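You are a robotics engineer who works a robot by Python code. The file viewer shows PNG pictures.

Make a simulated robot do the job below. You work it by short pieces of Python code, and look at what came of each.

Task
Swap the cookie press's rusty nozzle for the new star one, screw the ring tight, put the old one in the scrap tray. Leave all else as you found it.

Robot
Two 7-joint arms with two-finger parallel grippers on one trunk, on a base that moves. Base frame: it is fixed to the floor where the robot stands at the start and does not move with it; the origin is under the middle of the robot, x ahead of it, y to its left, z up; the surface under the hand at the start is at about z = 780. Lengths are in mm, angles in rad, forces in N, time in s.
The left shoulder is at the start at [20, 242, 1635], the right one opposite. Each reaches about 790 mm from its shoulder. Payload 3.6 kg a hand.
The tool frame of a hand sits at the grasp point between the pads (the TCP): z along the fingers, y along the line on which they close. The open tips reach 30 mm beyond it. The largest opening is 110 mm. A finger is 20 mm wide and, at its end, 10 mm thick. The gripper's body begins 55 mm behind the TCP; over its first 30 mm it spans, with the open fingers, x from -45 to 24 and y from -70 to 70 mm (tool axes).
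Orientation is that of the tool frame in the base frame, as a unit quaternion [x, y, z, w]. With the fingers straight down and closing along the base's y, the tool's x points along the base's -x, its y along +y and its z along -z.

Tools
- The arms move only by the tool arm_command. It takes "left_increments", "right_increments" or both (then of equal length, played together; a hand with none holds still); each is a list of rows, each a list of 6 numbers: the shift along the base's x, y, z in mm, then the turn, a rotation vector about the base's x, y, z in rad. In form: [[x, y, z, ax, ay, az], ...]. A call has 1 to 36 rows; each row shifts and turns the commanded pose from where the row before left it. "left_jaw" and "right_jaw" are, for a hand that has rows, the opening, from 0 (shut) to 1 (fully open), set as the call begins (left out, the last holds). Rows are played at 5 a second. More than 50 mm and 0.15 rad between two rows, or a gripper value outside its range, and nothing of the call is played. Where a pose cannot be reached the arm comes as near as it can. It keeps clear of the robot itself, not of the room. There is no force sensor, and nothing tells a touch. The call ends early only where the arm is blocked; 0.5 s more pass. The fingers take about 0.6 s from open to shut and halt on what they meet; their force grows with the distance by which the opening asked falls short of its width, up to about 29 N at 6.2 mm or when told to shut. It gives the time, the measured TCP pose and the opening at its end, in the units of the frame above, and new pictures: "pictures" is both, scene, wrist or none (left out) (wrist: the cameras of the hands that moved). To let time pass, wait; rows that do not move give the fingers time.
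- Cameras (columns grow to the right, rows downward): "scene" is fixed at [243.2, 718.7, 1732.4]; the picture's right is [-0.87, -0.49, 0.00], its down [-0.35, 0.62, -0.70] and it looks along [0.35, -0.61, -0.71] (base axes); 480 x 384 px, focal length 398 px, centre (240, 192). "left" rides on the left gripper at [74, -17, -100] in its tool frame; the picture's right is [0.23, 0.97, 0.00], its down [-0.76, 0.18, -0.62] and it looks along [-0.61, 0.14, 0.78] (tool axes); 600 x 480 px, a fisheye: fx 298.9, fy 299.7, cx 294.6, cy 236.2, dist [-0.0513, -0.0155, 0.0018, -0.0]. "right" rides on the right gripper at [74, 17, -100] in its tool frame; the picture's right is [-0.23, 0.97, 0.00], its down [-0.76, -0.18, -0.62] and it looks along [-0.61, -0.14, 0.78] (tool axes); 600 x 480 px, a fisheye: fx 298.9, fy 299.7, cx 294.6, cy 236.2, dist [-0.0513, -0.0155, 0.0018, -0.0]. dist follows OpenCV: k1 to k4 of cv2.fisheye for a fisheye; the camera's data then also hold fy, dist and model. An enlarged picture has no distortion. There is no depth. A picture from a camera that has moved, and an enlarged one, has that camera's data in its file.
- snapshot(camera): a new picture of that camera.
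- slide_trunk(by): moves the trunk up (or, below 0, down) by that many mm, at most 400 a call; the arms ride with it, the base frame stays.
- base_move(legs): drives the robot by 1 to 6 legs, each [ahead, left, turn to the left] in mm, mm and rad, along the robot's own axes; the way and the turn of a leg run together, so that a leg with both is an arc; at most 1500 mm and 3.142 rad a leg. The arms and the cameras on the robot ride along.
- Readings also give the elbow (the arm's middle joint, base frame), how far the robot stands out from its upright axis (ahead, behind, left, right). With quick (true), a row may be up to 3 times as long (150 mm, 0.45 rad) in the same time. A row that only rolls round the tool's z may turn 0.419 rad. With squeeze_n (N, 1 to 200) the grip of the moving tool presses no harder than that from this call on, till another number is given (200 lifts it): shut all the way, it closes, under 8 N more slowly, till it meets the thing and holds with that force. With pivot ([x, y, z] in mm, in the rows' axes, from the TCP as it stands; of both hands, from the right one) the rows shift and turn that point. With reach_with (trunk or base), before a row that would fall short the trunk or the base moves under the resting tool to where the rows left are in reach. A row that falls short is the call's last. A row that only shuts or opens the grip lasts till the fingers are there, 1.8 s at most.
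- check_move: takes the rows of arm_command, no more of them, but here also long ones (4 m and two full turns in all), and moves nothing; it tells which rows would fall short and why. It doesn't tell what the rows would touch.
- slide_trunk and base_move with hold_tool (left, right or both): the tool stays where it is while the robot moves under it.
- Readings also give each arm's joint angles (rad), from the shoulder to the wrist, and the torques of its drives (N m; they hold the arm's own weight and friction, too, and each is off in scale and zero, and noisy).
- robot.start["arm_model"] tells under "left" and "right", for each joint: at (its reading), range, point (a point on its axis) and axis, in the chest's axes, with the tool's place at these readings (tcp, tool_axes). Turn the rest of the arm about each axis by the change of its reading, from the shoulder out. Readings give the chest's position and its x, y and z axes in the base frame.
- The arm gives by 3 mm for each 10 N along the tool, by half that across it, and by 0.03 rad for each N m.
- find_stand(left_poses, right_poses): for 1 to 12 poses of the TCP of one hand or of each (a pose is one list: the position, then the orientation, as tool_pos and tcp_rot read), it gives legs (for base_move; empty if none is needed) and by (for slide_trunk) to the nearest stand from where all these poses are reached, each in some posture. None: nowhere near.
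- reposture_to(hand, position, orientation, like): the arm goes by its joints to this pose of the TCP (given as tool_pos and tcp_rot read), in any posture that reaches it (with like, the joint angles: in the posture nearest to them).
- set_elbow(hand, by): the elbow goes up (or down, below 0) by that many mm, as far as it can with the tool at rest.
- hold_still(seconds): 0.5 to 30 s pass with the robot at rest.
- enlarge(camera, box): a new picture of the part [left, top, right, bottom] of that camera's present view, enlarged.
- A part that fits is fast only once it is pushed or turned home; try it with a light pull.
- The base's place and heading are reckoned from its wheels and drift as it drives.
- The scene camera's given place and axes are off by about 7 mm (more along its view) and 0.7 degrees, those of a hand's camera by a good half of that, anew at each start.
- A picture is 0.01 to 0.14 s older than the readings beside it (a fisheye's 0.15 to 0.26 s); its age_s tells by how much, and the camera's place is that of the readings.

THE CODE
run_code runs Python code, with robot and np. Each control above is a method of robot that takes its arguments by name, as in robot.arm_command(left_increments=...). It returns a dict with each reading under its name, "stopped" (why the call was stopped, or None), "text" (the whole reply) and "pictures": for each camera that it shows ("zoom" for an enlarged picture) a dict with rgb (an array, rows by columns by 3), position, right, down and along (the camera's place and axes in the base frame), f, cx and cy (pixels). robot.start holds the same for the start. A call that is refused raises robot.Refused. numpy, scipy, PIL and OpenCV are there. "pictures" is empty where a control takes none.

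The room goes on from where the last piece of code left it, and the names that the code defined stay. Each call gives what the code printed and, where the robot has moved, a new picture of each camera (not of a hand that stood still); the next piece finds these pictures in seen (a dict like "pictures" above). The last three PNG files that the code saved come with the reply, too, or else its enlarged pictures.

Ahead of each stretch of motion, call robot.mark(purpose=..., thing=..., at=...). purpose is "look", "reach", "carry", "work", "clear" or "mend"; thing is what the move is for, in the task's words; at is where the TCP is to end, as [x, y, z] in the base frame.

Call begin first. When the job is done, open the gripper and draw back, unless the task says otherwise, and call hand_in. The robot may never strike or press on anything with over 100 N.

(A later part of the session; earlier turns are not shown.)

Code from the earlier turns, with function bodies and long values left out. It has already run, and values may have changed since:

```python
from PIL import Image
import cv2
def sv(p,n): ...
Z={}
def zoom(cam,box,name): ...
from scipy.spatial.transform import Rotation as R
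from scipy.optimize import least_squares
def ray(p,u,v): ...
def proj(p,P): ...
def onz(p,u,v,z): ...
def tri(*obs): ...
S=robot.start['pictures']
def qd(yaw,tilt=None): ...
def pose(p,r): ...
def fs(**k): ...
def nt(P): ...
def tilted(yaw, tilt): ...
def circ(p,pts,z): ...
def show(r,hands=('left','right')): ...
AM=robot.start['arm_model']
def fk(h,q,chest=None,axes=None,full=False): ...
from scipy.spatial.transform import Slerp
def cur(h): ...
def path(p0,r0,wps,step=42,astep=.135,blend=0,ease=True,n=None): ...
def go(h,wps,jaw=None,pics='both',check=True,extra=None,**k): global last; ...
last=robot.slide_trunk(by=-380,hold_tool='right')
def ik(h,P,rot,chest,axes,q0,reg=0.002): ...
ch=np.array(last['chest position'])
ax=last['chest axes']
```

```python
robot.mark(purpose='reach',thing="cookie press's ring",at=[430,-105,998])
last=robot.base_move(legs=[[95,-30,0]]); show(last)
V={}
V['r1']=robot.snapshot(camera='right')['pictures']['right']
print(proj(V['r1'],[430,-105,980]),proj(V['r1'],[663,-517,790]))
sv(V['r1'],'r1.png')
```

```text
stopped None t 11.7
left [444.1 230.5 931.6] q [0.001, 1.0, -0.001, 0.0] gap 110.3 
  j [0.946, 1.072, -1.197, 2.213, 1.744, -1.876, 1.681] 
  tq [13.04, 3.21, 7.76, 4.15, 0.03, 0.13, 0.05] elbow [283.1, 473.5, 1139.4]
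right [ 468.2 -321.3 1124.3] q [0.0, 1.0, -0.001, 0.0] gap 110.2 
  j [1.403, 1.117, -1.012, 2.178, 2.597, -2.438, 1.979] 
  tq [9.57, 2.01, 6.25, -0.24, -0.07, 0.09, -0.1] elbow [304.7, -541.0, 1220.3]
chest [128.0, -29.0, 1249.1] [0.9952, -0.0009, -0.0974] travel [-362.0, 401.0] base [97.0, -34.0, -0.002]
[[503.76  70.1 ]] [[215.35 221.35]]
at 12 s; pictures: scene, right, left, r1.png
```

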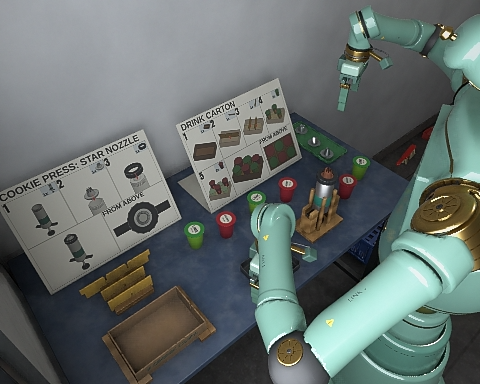

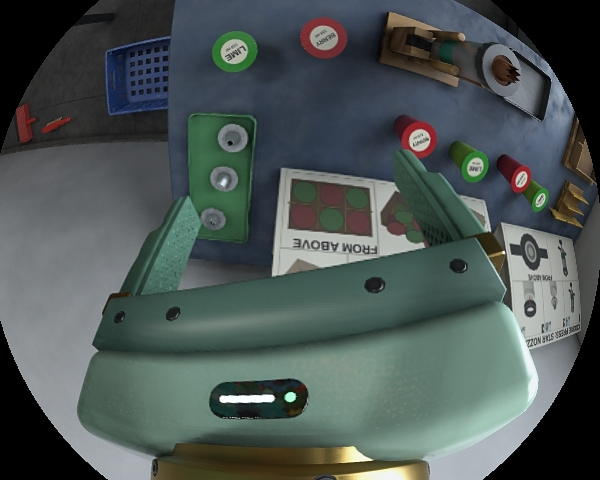

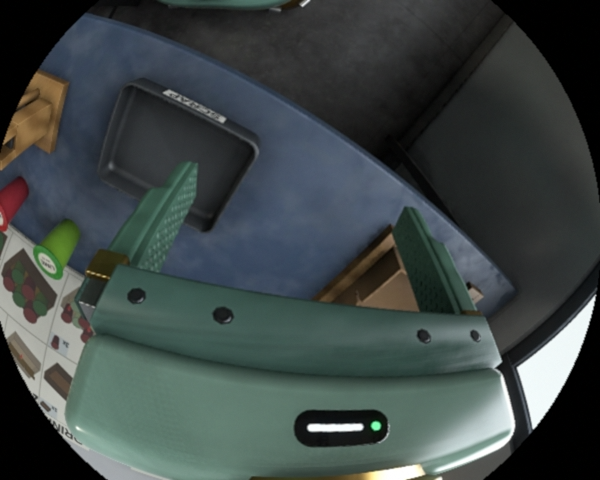

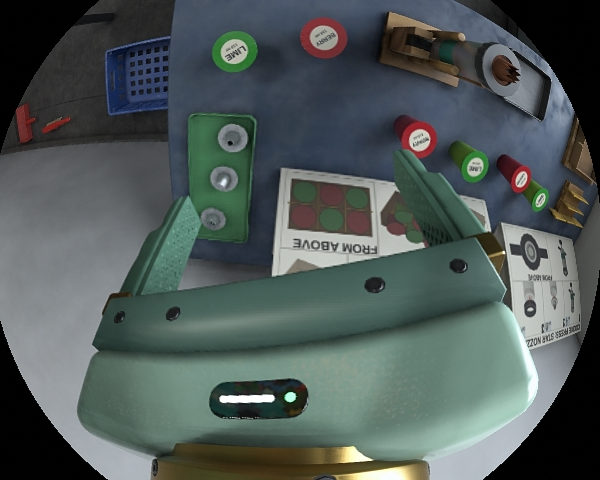

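```python
ZP={}
def zoom(cam,box,name):
    r=robot.enlarge(camera=cam,box=[int(round(x)) for x in box]); p=r['pictures']['zoom']; sv(p,name+'.png'); Z[name]=p
    if cam!='scene': p['tool']=cur(cam); p['gap']=last[cam+'_finger_gap']; p['cam']=cam
    return p
def zat(cam,P,half,name):
    s=robot.snapshot(camera=cam)['pictures'][cam]; u,v=proj(s,P)[0]
    H,W=s['rgb'].shape[:2]
    u=np.clip(u,half,W-half);v=np.clip(v,half,H-half)
    return zoom(cam,[u-half,v-half,u+half,v+half],name)
def toolpts(p,pts):
    t,r=p['tool']; return t+r.apply(pts)
def mark_on(name,P,out=None,col=(255,0,0),uv=None):
    im=np.ascontiguousarray(Z[name]['rgb'].copy())
    for u,v in (proj(Z[name],P) if uv is None else uv):
        cv2.circle(im,(int(round(u*8)),int(round(v*8))),12,col,-1,cv2.LINE_AA,3)
    Image.fromarray(im).save((out or name)+'.png')
zat('right',[663,-517,790],25,'star1')
zat('right',[430,-105,980],35,'ring1')
zoom('right',[140,185,220,265],'fa1');zoom('right',[380,135,470,225],'fb1')
for n,s in (('fa1',-1),('fb1',1)):
    P=toolpts(Z[n],[[x,s*55.1,z] for x in(-10,0,10) for z in (30,20,10,0)]); mark_on(n,P); print(proj(Z[n],P))
```

```text
[[494.74 340.39]
 [466.47 410.6 ]
 [435.22 488.21]
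 [400.49 574.48]
 [446.78 251.84]
 [414.87 320.27]
 [379.44 396.23]
 [339.9  481.03]
 [394.98 156.23]
 [358.91 222.34]
 [318.7  296.06]
 [273.58 378.76]]
[[112.9  399.82]
 [142.23 449.48]
 [175.02 504.99]
 [211.91 567.46]
 [112.83 315.93]
 [143.48 362.94]
 [177.91 415.77]
 [216.89 475.55]
 [112.75 224.56]
 [144.84 268.23]
 [181.1  317.57]
 [222.39 373.75]]
at 12 s; pictures: ring1.png, fa1.png, fb1.png
```

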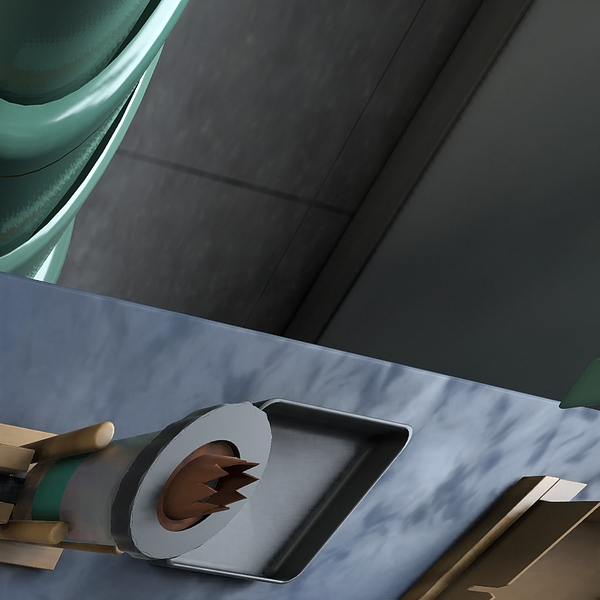

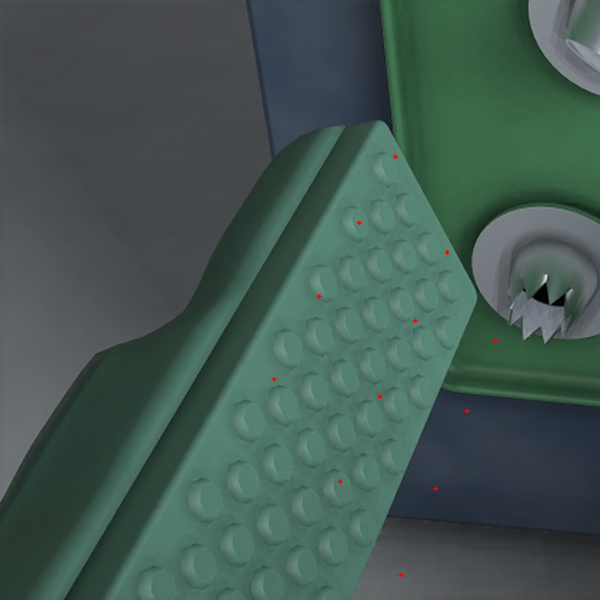

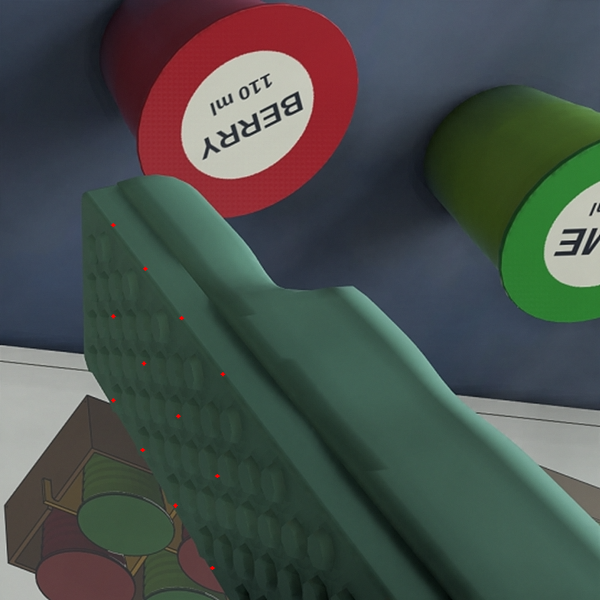

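```python
robot.mark(purpose='reach',thing="cookie press's ring",at=[430,-105,998])
go('right',[([430,-105,1050],qd(-0.45))],jaw=0.75,pics='none')
zat('right',[430,-105,980],55,'ring2')
zoom('scene',[295,140,365,210],'s2')
```

```text
stopped None t 13.5
right [ 427.7 -106.5 1051.3] q [0.223, 0.975, -0.002, -0.001] gap 82.9 
  j [1.494, 0.49, -1.421, 2.197, 2.22, -2.128, 2.873] 
  tq [12.35, 0.07, 6.71, 0.41, -0.04, 0.16, -0.09] elbow [431.2, -394.2, 1201.7]
chest [127.3, -30.7, 1249.3] [0.9953, -0.001, -0.0972] travel [-362.0, 401.0] base [96.8, -33.9, -0.002]
at 13 s; pictures: scene, right, ring2.png, s2.png
```

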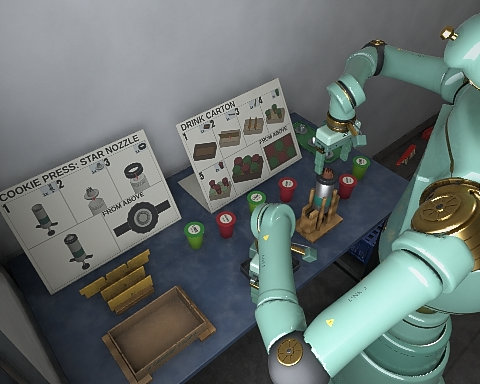

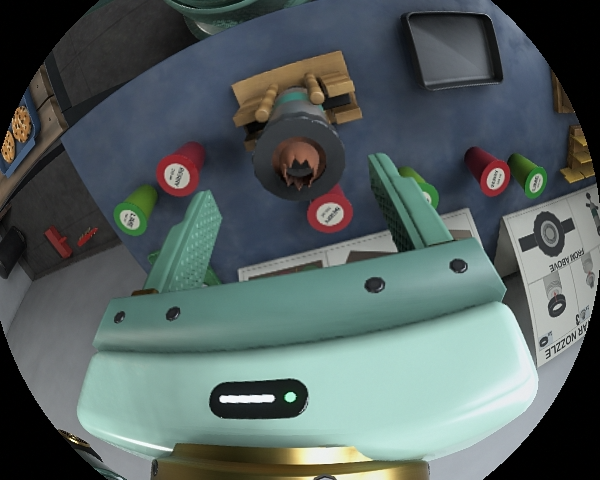

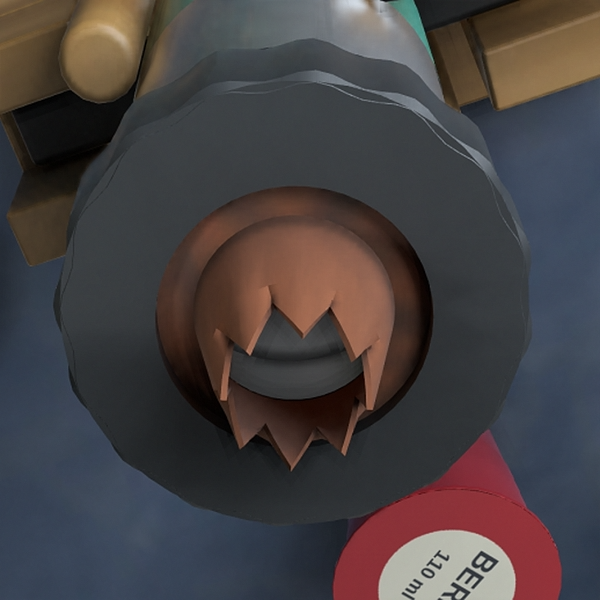

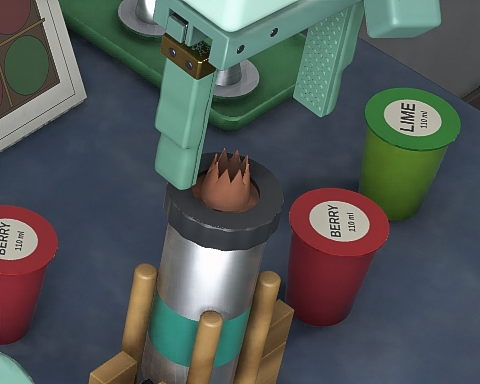

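```python
zoom('right',[180,180,240,240],'fa2');zoom('right',[350,140,410,200],'fb2')
def grid(name,step=50):
    im=np.ascontiguousarray(Z[name]['rgb'].copy())
    g=np.clip((im/255.)**0.6*255,0,255).astype(np.uint8)
    Image.fromarray(g).save(name+'g.png')
grid('ring1')
```

```text
at 13 s; pictures: fa2.png, fb2.png, ring1g.png
```

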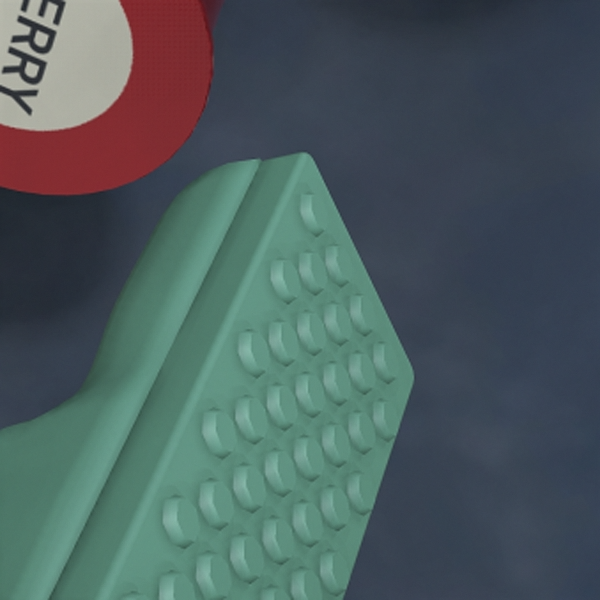

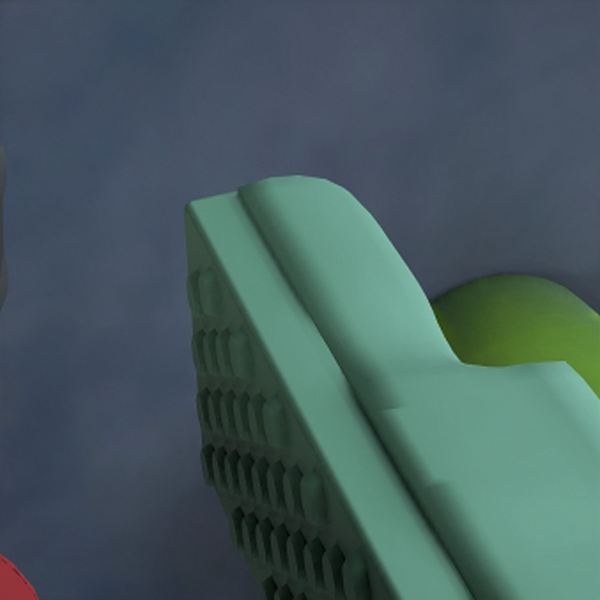

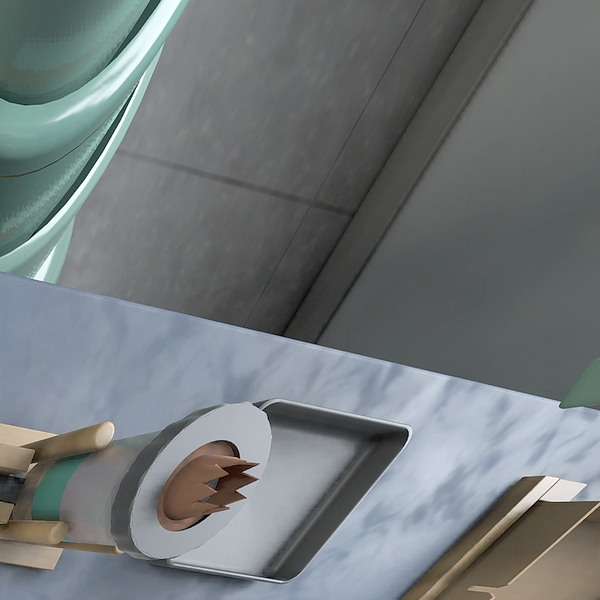

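```python
for n in ('o','c','d','q'):
    Z[n]['tool']=(np.array(robot.start['right_tool_pos']),R.from_quat(robot.start['right_tcp_rot']));Z[n]['cam']='right'
def mount(p):
    t,r=p['tool'];M=np.array([p['right'],p['down'],p['along']]).T
    return r.inv().apply(p['position']-t), r.inv()*R.from_matrix(M)
for n in('o','fa1','fa2'):
    m=mount(Z[n]);print(m[0],m[1].as_matrix().T.round(4).tolist())
MT={'right':(np.array([74,17,-100.]),None)}
ms=[mount(Z[n]) for n in('o','fa1','fa2')]
MT['right']=(np.mean([m[0] for m in ms],0),R.concatenate([m[1] for m in ms]).mean())
def corr(p,x,e=None,intool=False):
    """picture with corrected camera; x: mount correction; e: pose error of the tool"""
    mt,mr=MT[p['cam']]
    ct=mt+x[:3]; cr=R.from_rotvec(x[3:6])*mr
    if not intool:
        t,r=p['tool']
        if e is not None: t=t+e[:3]; r=R.from_rotvec(e[3:])*r
        ct=t+r.apply(ct); cr=r*cr
    M=cr.as_matrix(); q={k:v for k,v in p.items()}
    q.update(position=ct,right=M[:,0],down=M[:,1],along=M[:,2]); return q
FING=[('fa1',10,-1,384,118),('fa1',-10,-1,478,300),('fb1',10,1,83,190),('fb1',-10,1,85,366),
      ('fa2',10,-1,309,150),('fa2',-10,-1,416,376),('fb2',10,1,185,202)]
RING={'o':[(164,395),(185,330),(250,270),(330,247),(375,270),(384,305),(260,440),(205,445),(175,428)],
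      'ring1':[(158,510),(168,480),(195,451),(222,441),(237,450),(172,531),(190,527)],
      'ring2':[(155,318),(168,263),(205,217),(250,193),(296,186),(345,195),(395,228),(424,270),(433,315),(420,372),(385,415),(200,414),(170,375)]}
def solve(FING,RING,cam='right',c0=[430,-105,980,16.8],rprior=None,loose=('o',)):
    names=list(RING)
    def f(x,verbose=False):
        res=[x[:3]/3.,x[3:6]/.006]; w,zt,st=x[10:13]
        res.append([(w-10)/.3,(zt-30)/.4,(st-.5)/.3])
        if rprior: res.append([(x[9]-rprior)/.1])
        for n,sx,sy,u,v in FING:
            p=corr(Z[n],x,intool=True);o,d=ray(p,u,v);P=np.array([np.sign(sx)*w,sy*(Z[n]['gap']/2+st),zt])
            e=(P-o)-d*((P-o)@d);res.append(e/.25)
            if verbose: print(n,e)
        for i,n in enumerate(names):
            e=x[13+6*i:19+6*i]; res+= [e[:3]/(2. if n in loose else .5),e[3:]/.002]
            p=corr(Z[n],x,e);P=np.array([onz(p,u,v,x[8]) for u,v in RING[n]])
            rr=np.hypot(*(P[:,:2]-x[6:8]).T)-x[9];res.append(rr/.25)
            if verbose: print(n,rr,e[:3])
        return np.concatenate([np.ravel(r) for r in res])
    x0=np.r_[np.zeros(6),c0,10,30,.5,np.zeros(6*len(names))]
    s=least_squares(f,x0,x_scale='jac');f(s.x,True)
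    sd=np.sqrt(np.diag(np.linalg.inv(s.jac.T@s.jac)))
    print('mount',s.x[:3],s.x[3:6]*1000,'ring',s.x[6:10],'sd',sd[6:10],'finger',s.x[10:13]);return s.x
X=solve(FING,RING); XC={'right':X[:6]}
p=corr(Z['ring2'],XC['right'])
print('outer',circ(p,[(56,310),(75,235),(110,160),(185,103),(240,85),(315,70),(385,85),(440,125),(490,165),(526,255),(528,340),(495,425),(420,487),(330,520),(240,518),(125,460),(72,385)],X[8]))
```

```text
[ 74.86  17.55 -98.24] [[-0.2256, 0.9742, -0.0008], [-0.7615, -0.1769, -0.6235], [-0.6076, -0.14, 0.7818]]
[  75.1    17.6  -100.44] [[-0.2289, 0.9735, -0.0013], [-0.7615, -0.1799, -0.6228], [-0.6065, -0.1415, 0.7824]]
[ 73.89  16.7  -98.2 ] [[-0.2279, 0.9737, -0.002], [-0.7608, -0.1793, -0.6238], [-0.6077, -0.1406, 0.7816]]
fa1 [ 0.17 -0.23 -0.04]
fa1 [ 0.04 -0.01  0.02]
fb1 [-0.19  0.02 -0.09]
fb1 [0.2  0.07 0.1 ]
fa2 [0.08 0.1  0.08]
fa2 [-0.27  0.11 -0.11]
fb2 [-0.03 -0.09  0.  ]
o [-0.1  -0.05 -0.03  0.17  0.06 -0.04 -0.1   0.18  0.16] [ 0.1   0.16 -1.04]
ring1 [-0.2  -0.05 -0.13 -0.2  -0.25  0.02 -0.44] [-0.1   0.09  0.4 ]
ring2 [ 0.12  0.12  0.13  0.1   0.06  0.01 -0.12  0.04  0.11  0.21  0.16  0.07 -0.03] [ 0.09 -0.1  -0.34]
mount [-1.14 -0.1  -7.02] [-12.95   2.35  -2.15] ring [ 430.7  -102.41  989.11   16.79] sd [0.66 0.55 1.26 0.08] finger [ 9.9  30.12  0.45]
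outer (array([ 430.59, -102.06,   28.8 ]), np.float64(0.6569916401426248))
at 13 s; pictures: none, as the robot has not moved
```

```python
MT['right']=(MT['right'][0],MT['right'][1])
def intool(name,pts,rad,z0=30):
    p=corr(Z[name],XC[Z[name]['cam']],intool=True)
    def f(x):
        P=np.array([onz(p,u,v,x[2]) for u,v in pts]); return np.hypot(*(P[:,:2]-x[:2]).T)-rad
    s=least_squares(f,[0,0,z0]); return s.x,np.abs(s.fun).max()
c,e=intool('ring2',RING['ring2'],16.8); print(c,e)
def rel(h,rows,jaw=None,pics='none',**k):
    global last
    a={h+'_increments':[list(map(float,r)) for r in rows],'pictures':pics}
    if jaw is not None: a[h+'_jaw']=jaw
    last=robot.arm_command(**a,**k); show(last,(h,))
    for l in last['text'].split('\n'):
        if any(w in l for w in ('reach','block','short','stop','back')): print('!!',l)
d=cur('right')[1].apply(c-[0,0,17.5]); print(d)
rel('right',[[d[0]*.7,d[1]*.7,d[2]*.3,0,0,0],[d[0]*.3,d[1]*.3,d[2]*.45,0,0,0],[0,0,d[2]*.25,0,0,0]])
zoom('right',[220,130,370,280],'ring3')
zoom('scene',[295,145,365,215],'s3')
```

```text
[-0.56  5.37 61.04] 0.18678960133032518
[  2.72   4.45 -43.56]
stopped None t 14.7
right [ 431.4 -101.1 1006.7] q [0.222, 0.975, -0.001, -0.001] gap 82.9 
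  j [1.377, 0.473, -1.456, 2.155, 2.058, -2.094, 2.817] 
  tq [12.9, 0.25, 6.68, 1.11, 0.01, 0.04, 0.03] elbow [427.3, -386.4, 1166.9]
chest [127.4, -30.5, 1249.3] [0.9953, -0.001, -0.0973] travel [-362.0, 401.0] base [96.9, -33.9, -0.002]
at 15 s; pictures: scene, right, ring3.png, s3.png
```

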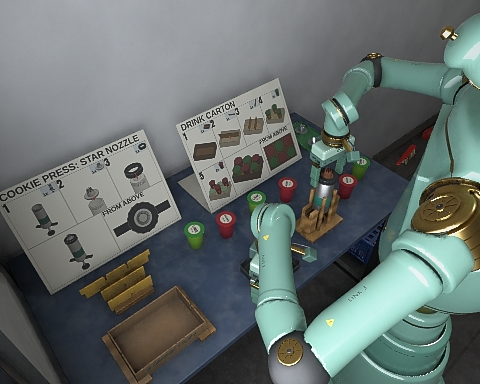

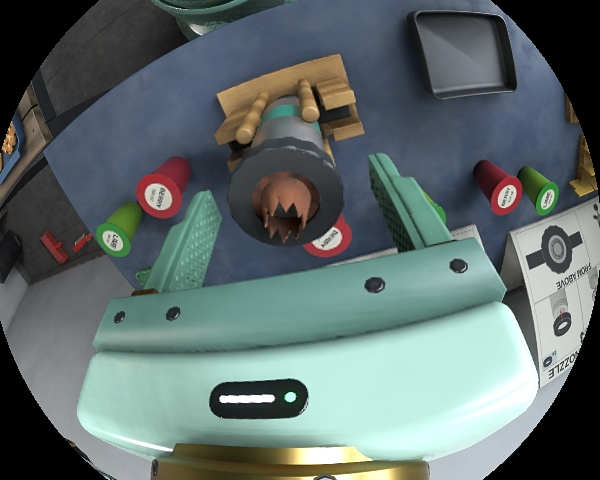

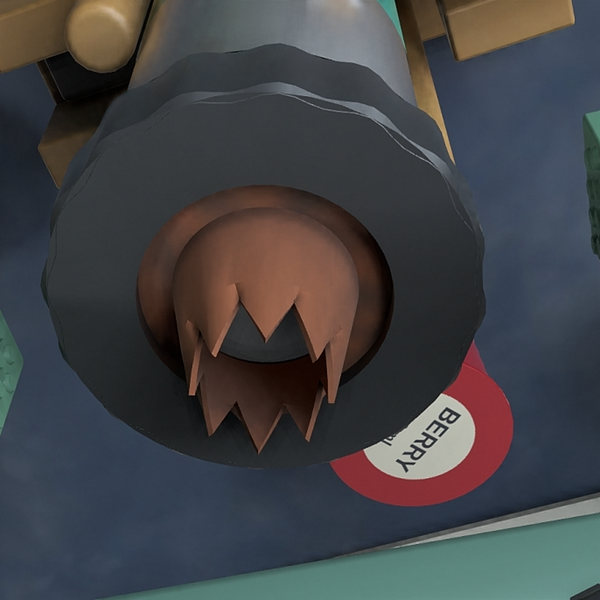

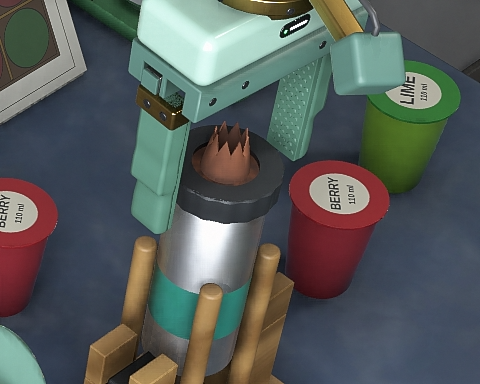

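```python
RING['ring3']=[(136,285),(147,245),(180,210),(220,191),(265,184),(310,192),(355,217),(385,255),(394,298),(385,340),(355,374),(180,376),(148,336)]
X=solve(FING,RING); XC={'right':X[:6]}
print(intool('ring3',RING['ring3'],X[9]))
p=corr(Z['ring3'],XC['right'],intool=True)
c,_=intool('ring3',RING['ring3'],X[9])
print('outer',circ(p,[(43,285),(52,215),(75,175),(125,122),(190,92),(275,82),(350,100),(410,133),(455,180),(484,250),(483,320),(450,382),(330,461),(255,468),(170,448),(105,400),(62,350)],c[2]))
P=onz(p,275,82,c[2]);o,dd=ray(p,275,43);s=np.linalg.norm(P[:2]-o[:2])/np.linalg.norm(dd[:2]);print(P,o+s*dd)
zoom('scene',[285,160,365,245],'st0')
```

```text
fa1 [ 0.18 -0.23 -0.04]
fa1 [0.05 0.01 0.03]
fb1 [-0.2   0.03 -0.1 ]
fb1 [0.17 0.08 0.08]
fa2 [0.1  0.08 0.08]
fa2 [-0.25  0.11 -0.11]
fb2 [-0.04 -0.1  -0.  ]
o [-0.11 -0.06 -0.02  0.19  0.06 -0.06 -0.09  0.19  0.16] [ 0.13  0.13 -1.02]
ring1 [-0.2  -0.06 -0.12 -0.21 -0.27  0.02 -0.44] [-0.18  0.12  0.42]
ring2 [ 0.13  0.12  0.14  0.12  0.09  0.04 -0.07  0.08  0.14  0.23  0.19  0.1  -0.02] [ 0.11 -0.64 -0.31]
ring3 [ 0.08  0.23  0.04 -0.09 -0.04 -0.12 -0.12 -0.03 -0.04  0.19 -0.1  -0.06 -0.21] [ 0.06  0.51 -0.05]
mount [-1.09  0.22 -6.92] [-11.14   1.8   -1.58] ring [ 430.65 -102.98  989.3    16.75] sd [0.54 0.44 1.1  0.08] finger [ 9.91 30.12  0.45]
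(array([-0.4 , -2.49, 17.48]), np.float64(0.24102583836531366))
outer (array([ 0.12, -2.29, 28.66]), np.float64(0.7728881837542936))
[27.82  5.71 17.48] [27.83  5.66 30.29]
at 15 s; pictures: st0.png
```

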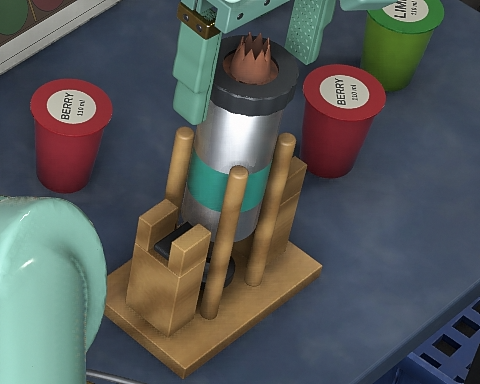

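```python
d=cur('right')[1].apply([-0.1,-2.0,-1.5])
rel('right',[[*d,0,0,0]])
robot.mark(purpose='work',thing="cookie press's ring",at=list(cur('right')[0]))
rel('right',[[0]*6],jaw=0)
zoom('right',[220,130,370,280],'ring4'); zoom('right',[200,30,390,220],'w0')
rel('right',[[0,0,0,0,0,.08]]*3)
zoom('right',[200,30,390,220],'w1')
zoom('scene',[285,160,365,245],'st1')
```

```text
stopped None t 15.2
right [ 430.8 -101.8 1008.3] q [0.223, 0.975, -0.001, 0.0] gap 82.9 
  j [1.382, 0.48, -1.456, 2.164, 2.065, -2.094, 2.819] 
  tq [12.88, -0.08, 6.93, 1.28, 0.12, 0.1, -0.01] elbow [424.8, -392.9, 1167.6]
chest [127.3, -30.6, 1249.3] [0.9953, -0.0009, -0.0972] travel [-362.0, 401.0] base [96.8, -33.9, -0.002]
stopped None t 16.7
right [ 431.3 -102.2 1008.2] q [0.223, 0.975, 0.0, -0.002] gap 56.7 
  j [1.382, 0.482, -1.456, 2.164, 2.065, -2.093, 2.813] 
  tq [13.23, 0.42, 6.61, 1.62, 0.07, -0.02, -0.04] elbow [427.8, -390.4, 1169.3]
chest [127.5, -30.5, 1249.2] [0.9952, -0.0009, -0.0974] travel [-362.0, 401.0] base [96.9, -33.9, -0.002]
stopped None t 17.7
right [ 432.5 -102.7 1008.4] q [0.103, 0.995, -0.001, 0.0] gap 56.7 
  j [1.349, 0.478, -1.417, 2.168, 2.084, -2.147, 2.601] 
  tq [13.85, -0.99, 7.71, 1.97, -0.06, -0.01, -0.01] elbow [425.8, -387.5, 1160.6]
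chest [129.4, -30.2, 1249.2] [0.9952, -0.0009, -0.0981] travel [-362.0, 401.0] base [96.8, -33.9, -0.002]
at 18 s; pictures: scene, right, w0.png, w1.png, st1.png
```

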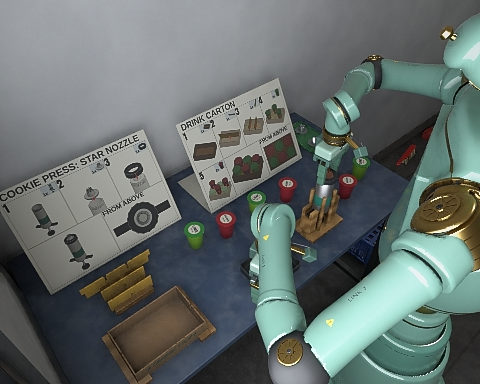

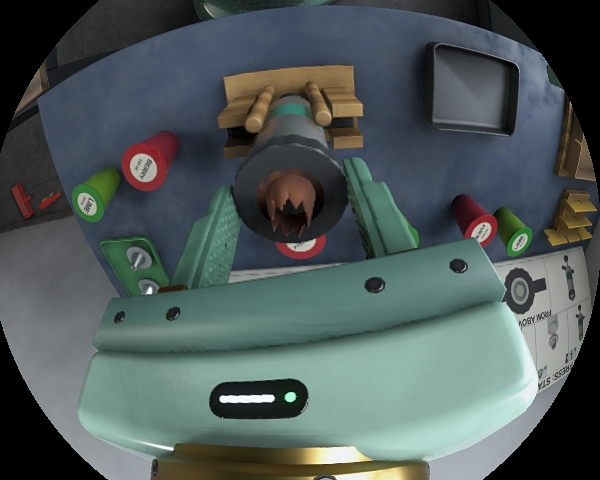

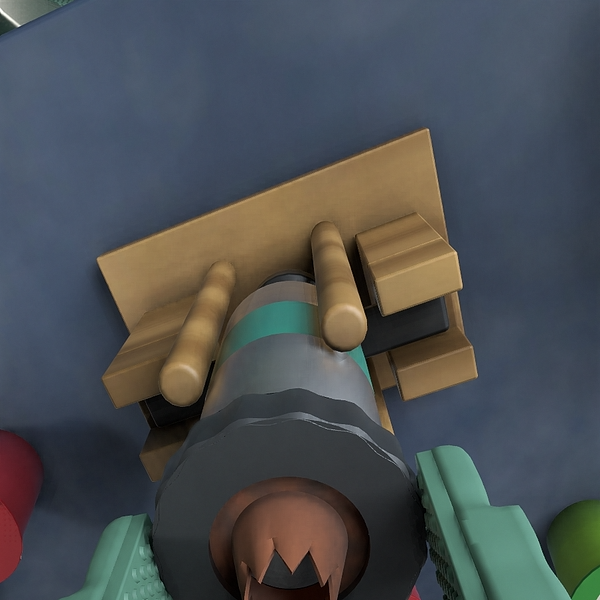

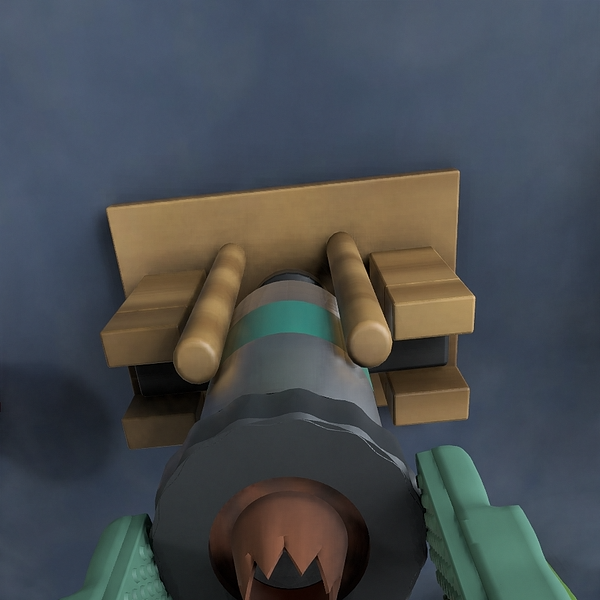

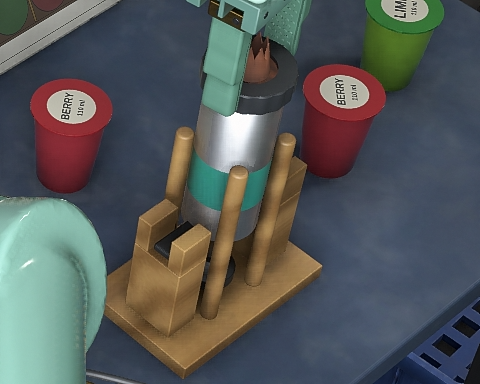

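```python
zoom('right',[220,130,370,280],'ring5')
zoom('scene',[305,160,345,200],'sr0')
turn=0.24
def roll(total,dz,step=.3,h='right',jaw=None):
    n=int(np.ceil(abs(total)/step))+1
    w=np.ones(n);w[0]=w[-1]=.5;w/=w.sum()
    rel(h,[[0,0,dz*k,0,0,total*k] for k in w],jaw=jaw)
try:
    roll(2.9,1.4)
except robot.Refused as e:
    print('refused',e); roll(2.9,1.4,step=.145)
turn+=2.9
zoom('right',[220,130,370,280],'ring6')
zoom('scene',[305,160,345,200],'sr1')
```

```text
stopped None t 20.4
right [ 432.1 -102.1 1011.2] q [0.975, -0.222, 0.0, 0.001] gap 56.7 
  j [1.169, 0.435, -1.232, 2.168, 2.194, -2.45, -0.147] 
  tq [12.78, -1.11, 6.96, 1.58, 0.04, 0.18, -0.11] elbow [412.9, -378.6, 1112.3]
chest [129.2, -30.3, 1249.0] [0.9952, -0.001, -0.098] travel [-362.0, 401.0] base [96.8, -33.9, -0.002]
at 20 s; pictures: scene, right, sr0.png, ring6.png, sr1.png
```

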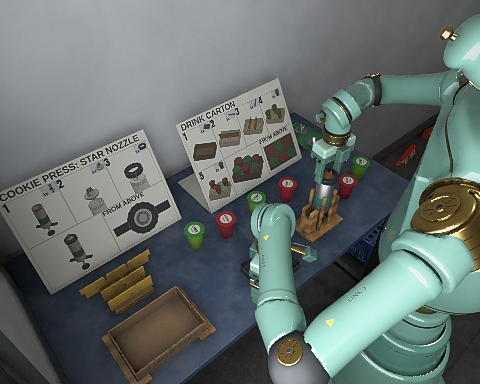

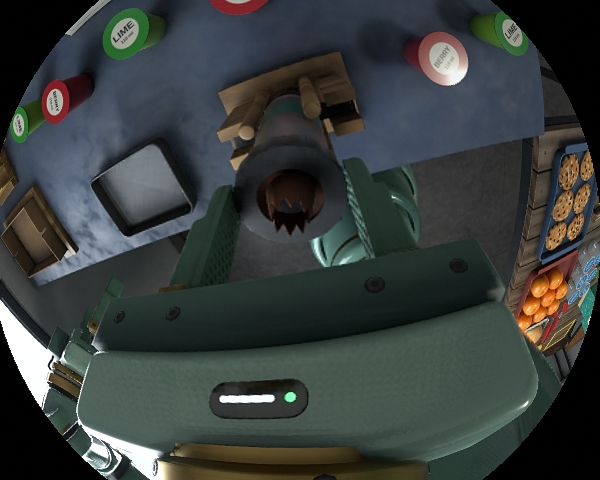

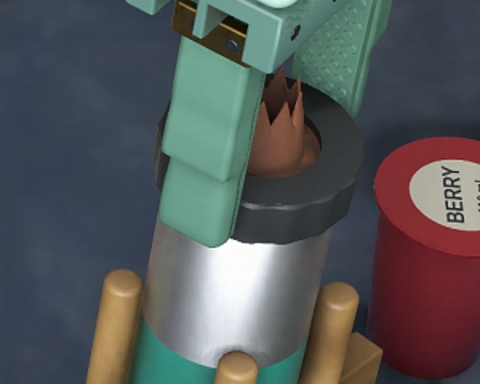

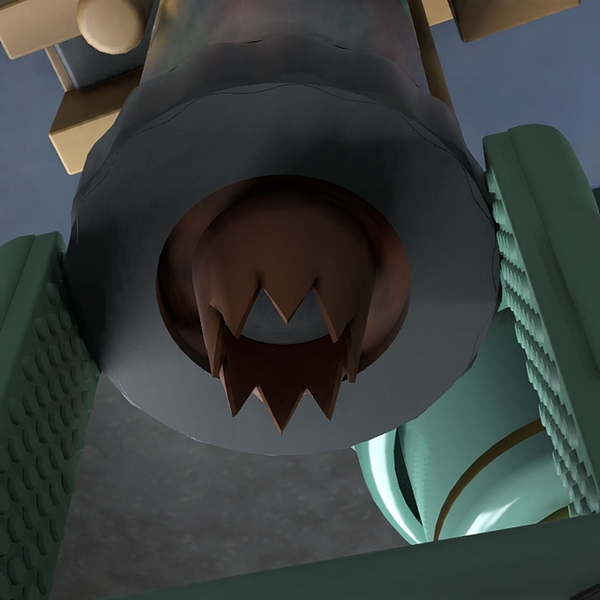

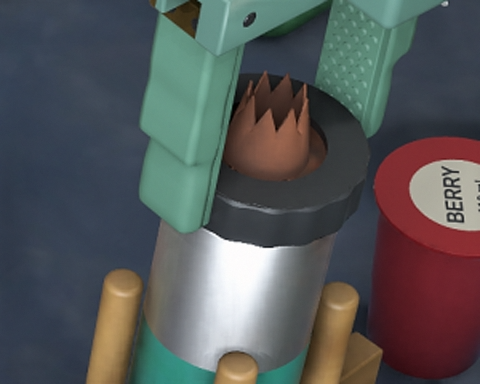

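```python
T3=[(192,395),(210,436),(259,452),(308,441),(332,403),(314,362),(266,343),(215,357)]
T6=[(214,375),(234,417),(282,433),(330,420),(353,381),(335,341),(287,324),(236,338)]
p=corr(Z['ring3'],XC['right'],intool=True)
for z in (-4,-2,0,2): print(z,circ(p,T3,z))
p=corr(Z['ring6'],XC['right'],intool=True)
for z in (-2,0,2,4): print(z,circ(p,T6,z))
R6=[(156,285),(165,240),(200,200),(240,181),(283,175),(330,183),(375,208),(402,245),(412,288),(402,330),(372,364),(200,367),(167,326)]
print(intool('ring6',R6,16.75))
roll(2.65,1.8); turn+=2.65
zoom('right',[220,130,370,280],'ring7')
zoom('scene',[305,160,345,200],'sr2')
```

```text
-4 (array([-0.21, -2.61,  7.99]), np.float64(0.25868658151280677))
-2 (array([-1.66, -3.  ,  8.14]), np.float64(0.26376492305436017))
0 (array([-3.1 , -3.39,  8.3 ]), np.float64(0.2688432690368643))
2 (array([-4.55, -3.79,  8.46]), np.float64(0.2739216092234482))
-2 (array([0.52, 0.14, 7.94]), np.float64(0.17214655337915463))
0 (array([-0.88, -0.2 ,  8.09]), np.float64(0.17546094177003813))
2 (array([-2.29, -0.53,  8.24]), np.float64(0.17877532833652587))
4 (array([-3.69, -0.87,  8.4 ]), np.float64(0.18208971785654704))
(array([-0.62, -0.06, 19.36]), np.float64(0.22598750584754512))
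stopped None t 22.9
right [ 433.1 -102.8 1011.5] q [0.453, 0.891, -0.002, 0.001] gap 56.7 
  j [1.138, 0.421, -1.19, 2.169, 2.248, -2.541, -2.737] 
  tq [12.64, -1.14, 6.87, 2.07, -0.06, 0.01, -0.11] elbow [408.4, -372.4, 1107.2]
chest [129.0, -29.5, 1248.2] [0.9951, -0.0009, -0.0986] travel [-362.0, 401.0] base [96.9, -33.9, -0.002]
at 23 s; pictures: scene, right, ring7.png, sr2.png
```

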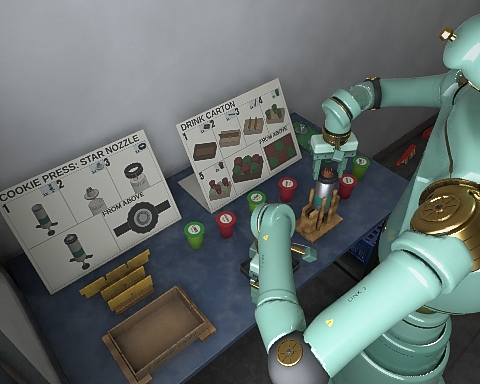

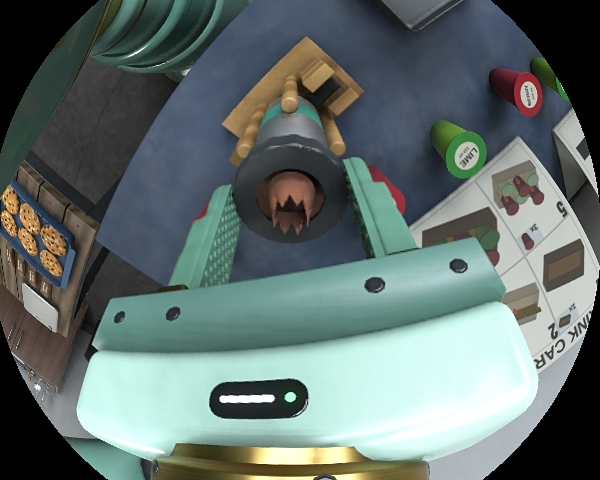

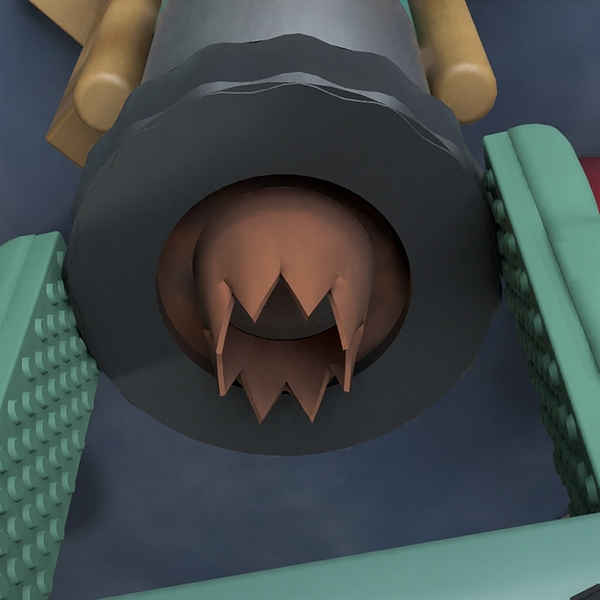

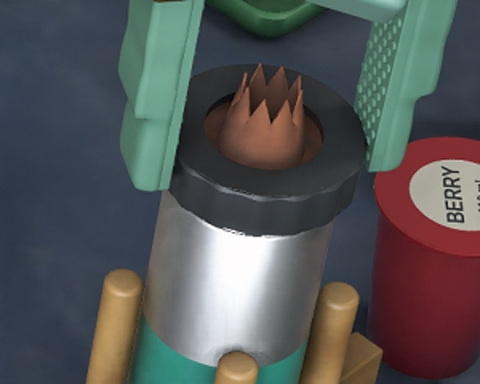

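```python
zoom('scene',[300,160,355,225],'sq0')
rel('right',[[0,0,2,0,0,0],[0,0,2,0,0,0]])
zoom('right',[220,130,370,280],'ring8')
zoom('scene',[300,160,355,225],'sq1')
```

```text
stopped None t 23.8
right [ 430.4 -102.8 1015.7] q [0.455, 0.89, -0.001, 0.001] gap 56.7 
  j [1.154, 0.421, -1.196, 2.173, 2.258, -2.538, -2.726] 
  tq [13.74, -1.17, 7.52, 1.8, 0.16, 0.04, -0.1] elbow [409.4, -370.4, 1110.6]
chest [129.0, -29.5, 1248.2] [0.9951, -0.0009, -0.0987] travel [-362.0, 401.0] base [96.9, -33.9, -0.002]
at 24 s; pictures: scene, right, sq0.png, ring8.png, sq1.png
```

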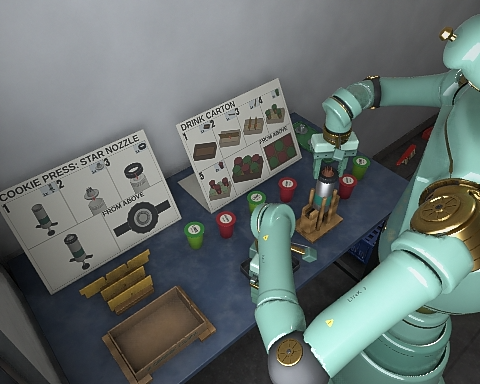

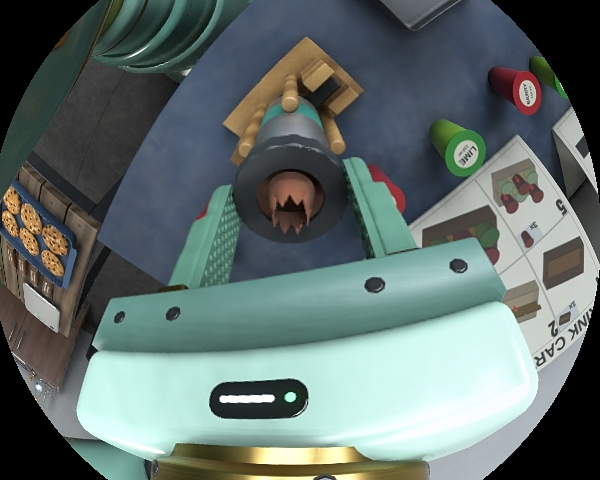

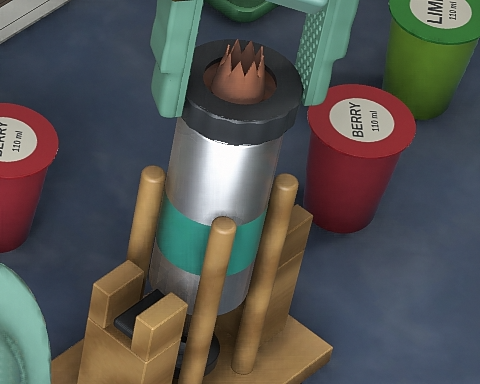

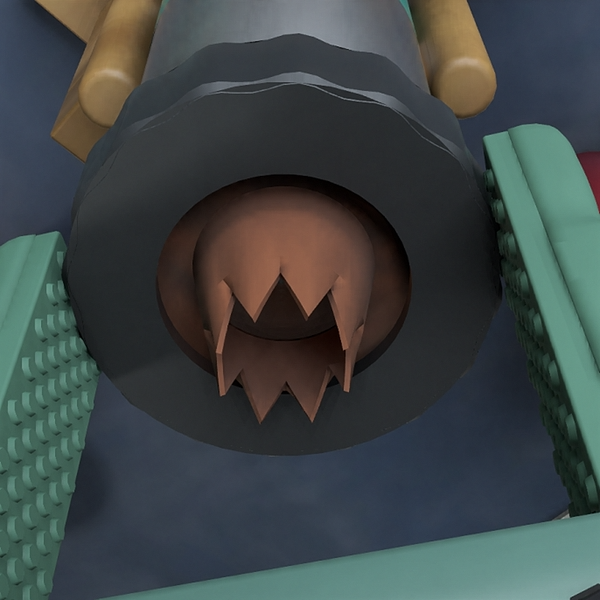

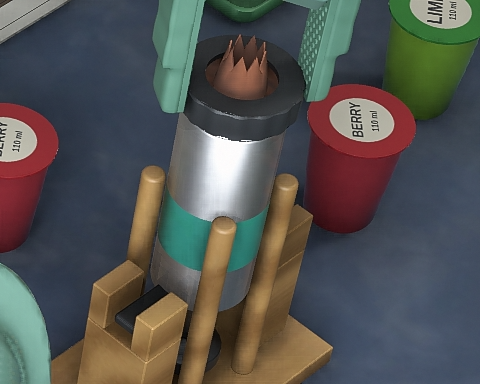

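```python
rel('right',[[0,0,-2,0,0,0],[0,0,-2,0,0,0]])
rel('right',[[0]*6],jaw=0.68)
roll(-5.45,0,step=.4)
zoom('right',[220,130,370,280],'ring9')
```

```text
stopped None t 24.5
right [ 431.3 -103.6 1011.8] q [0.455, 0.89, 0.0, 0.0] gap 56.7 
  j [1.14, 0.422, -1.194, 2.173, 2.248, -2.538, -2.733] 
  tq [12.9, -0.38, 6.64, 2.28, 0.13, 0.11, -0.05] elbow [408.8, -377.3, 1106.1]
chest [129.0, -29.5, 1248.2] [0.9951, -0.0009, -0.0987] travel [-362.0, 401.0] base [96.9, -33.9, -0.002]
stopped None t 25.1
right [ 431.9 -102.4 1013.1] q [0.455, 0.89, 0.0, 0.0] gap 74.9 
  j [1.141, 0.422, -1.192, 2.169, 2.25, -2.538, -2.735] 
  tq [12.48, -0.36, 6.13, 1.49, 0.09, 0.08, -0.05] elbow [409.1, -374.8, 1107.2]
chest [128.7, -29.4, 1248.2] [0.9951, -0.0009, -0.0984] travel [-362.0, 401.0] base [96.8, -33.9, -0.002]
stopped None t 28.7
right [ 431.8 -102.  1012.9] q [0.055, 0.998, 0.0, -0.001] gap 74.9 
  j [1.864, 0.433, -1.918, 2.173, 2.002, -1.487, 2.25] 
  tq [12.11, -0.23, 6.77, -0.8, -0.02, 0.03, -0.06] elbow [437.5, -377.6, 1294.4]
chest [128.9, -29.4, 1247.2] [0.9951, -0.001, -0.0993] travel [-362.0, 401.0] base [96.9, -33.9, -0.002]
at 29 s; pictures: scene, right, ring9.png
```

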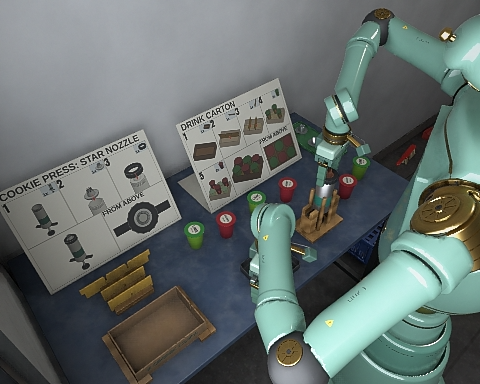

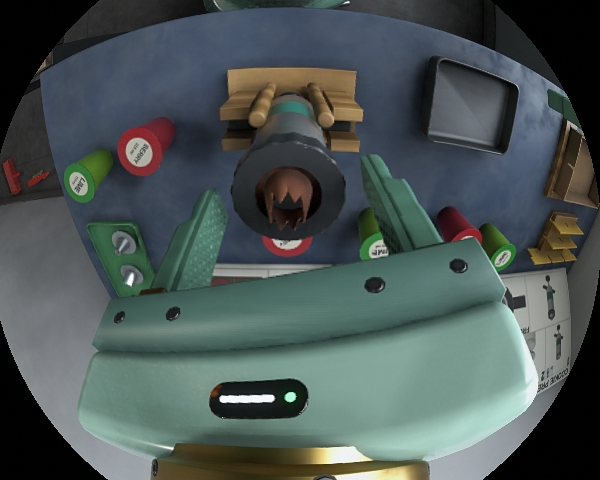

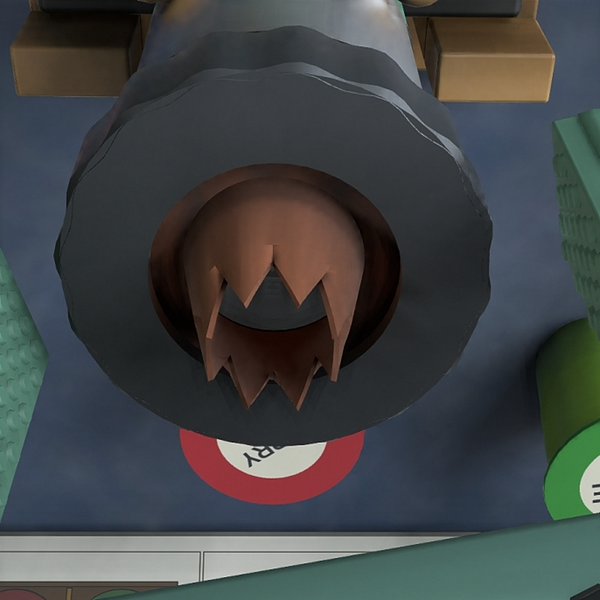

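```python
def auto_inner(name,c0,rad=16.75,amin=-125,amax=125,srch=1.3,show_=True):
    """fit the ring's inner top edge (tool frame) by gradient search"""
    p=corr(Z[name],XC[Z[name]['cam']],intool=True); im=cv2.GaussianBlur(Z[name]['rgb'].astype(np.float32),(0,0),0.9)
    from scipy.ndimage import map_coordinates
    c=np.array(c0,float); a0=np.arctan2(p['position'][1],p['position'][0])
    for it in range(2):
        pts=[]
        for a in np.radians(np.linspace(amin,amax,40))+a0:
            rr=np.linspace(-srch,srch,41)/(it+1)+rad
            uv=proj(p,c+np.c_[rr*np.cos(a),rr*np.sin(a),0*rr])
            val=np.stack([map_coordinates(im[...,k],uv[:,::-1].T,order=1) for k in range(3)],1)
            g=np.linalg.norm(np.gradient(val,axis=0),axis=1); pts.append(uv[np.argmax(g)])
        def f(x):
            P=np.array([onz(p,u,v,x[2]) for u,v in pts]); return np.hypot(*(P[:,:2]-x[:2]).T)-rad
        s=least_squares(f,c,loss='soft_l1',f_scale=.1); c=s.x
    if show_: mark_on(name,None,name+'m',uv=pts)
    return c,np.median(np.abs(s.fun))
R9=[(148,272),(157,230),(190,190),(230,169),(275,162),(320,170),(365,196),(392,232),(401,272),(392,315),(362,352),(190,352),(160,315)]
c,e=intool('ring9',R9,16.75);print(c,e)
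c2,e=auto_inner('ring9',c);print(c2,e)
print(auto_inner('ring7',[-.6,0,19.4],show_=False),auto_inner('ring3',[-.4,-2.5,17.5],show_=False))
c=(c+c2)/2
d=cur('right')[1].apply(c-[0,0,19.5]);print(d)
```

```text
[ 0.07 -1.1  21.92] 0.11286651765917455
[ 0.3  -1.12 21.21] 0.029762276559520018
(array([-0.5 , -0.09, 19.37]), np.float64(0.031674287360480946)) (array([-0.3 , -2.56, 17.19]), np.float64(0.03265128951355045))
[-0.31 -1.08 -2.07]
at 29 s; pictures: ring9m.png
```

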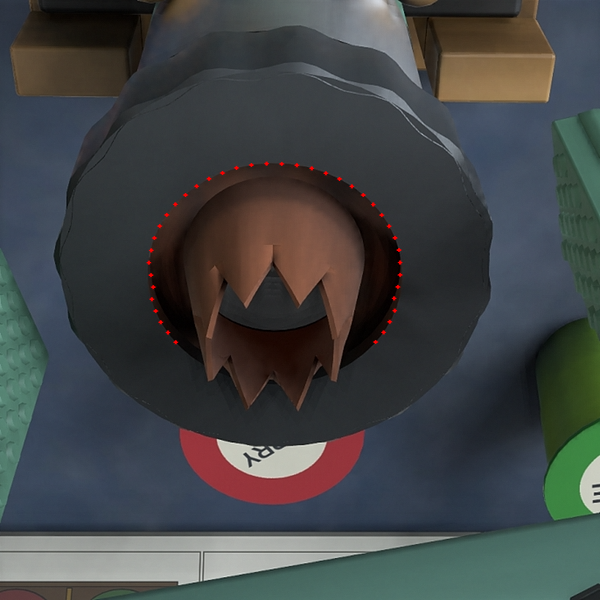

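```python
rel('right',[[-0.3,-1.0,-1.5,0,0,0]],jaw=0)
roll(3.2,3.5); turn+=3.2
zoom('right',[220,130,370,280],'ring10')
zoom('scene',[300,160,355,225],'sq2')
print(auto_inner('ring10',[0,0,20],show_=False))
```

```text
stopped None t 29.5
right [ 431.6 -102.9 1012.6] q [0.055, 0.998, 0.0, 0.0] gap 56.6 
  j [1.864, 0.438, -1.92, 2.176, 1.997, -1.487, 2.25] 
  tq [11.45, 0.05, 5.28, 0.01, 0.16, 0.08, -0.01] elbow [438.9, -380.4, 1288.9]
chest [128.8, -29.2, 1247.2] [0.9951, -0.0009, -0.0991] travel [-362.0, 401.0] base [96.9, -33.9, -0.002]
stopped None t 32.3
right [ 431.3 -104.  1013.9] q [1.0, -0.023, -0.001, 0.001] gap 56.6 
  j [1.463, 0.489, -1.515, 2.173, 2.068, -2.011, -0.756] 
  tq [12.69, 0.13, 7.59, 0.5, 0.19, -0.01, -0.08] elbow [432.7, -392.9, 1193.1]
chest [128.8, -29.5, 1248.9] [0.9952, -0.0009, -0.0982] travel [-362.0, 401.0] base [96.8, -33.9, -0.002]
(array([ 0.6 , -0.09, 20.39]), np.float64(0.017760656386037965))
at 32 s; pictures: scene, right, ring10.png, sq2.png
```

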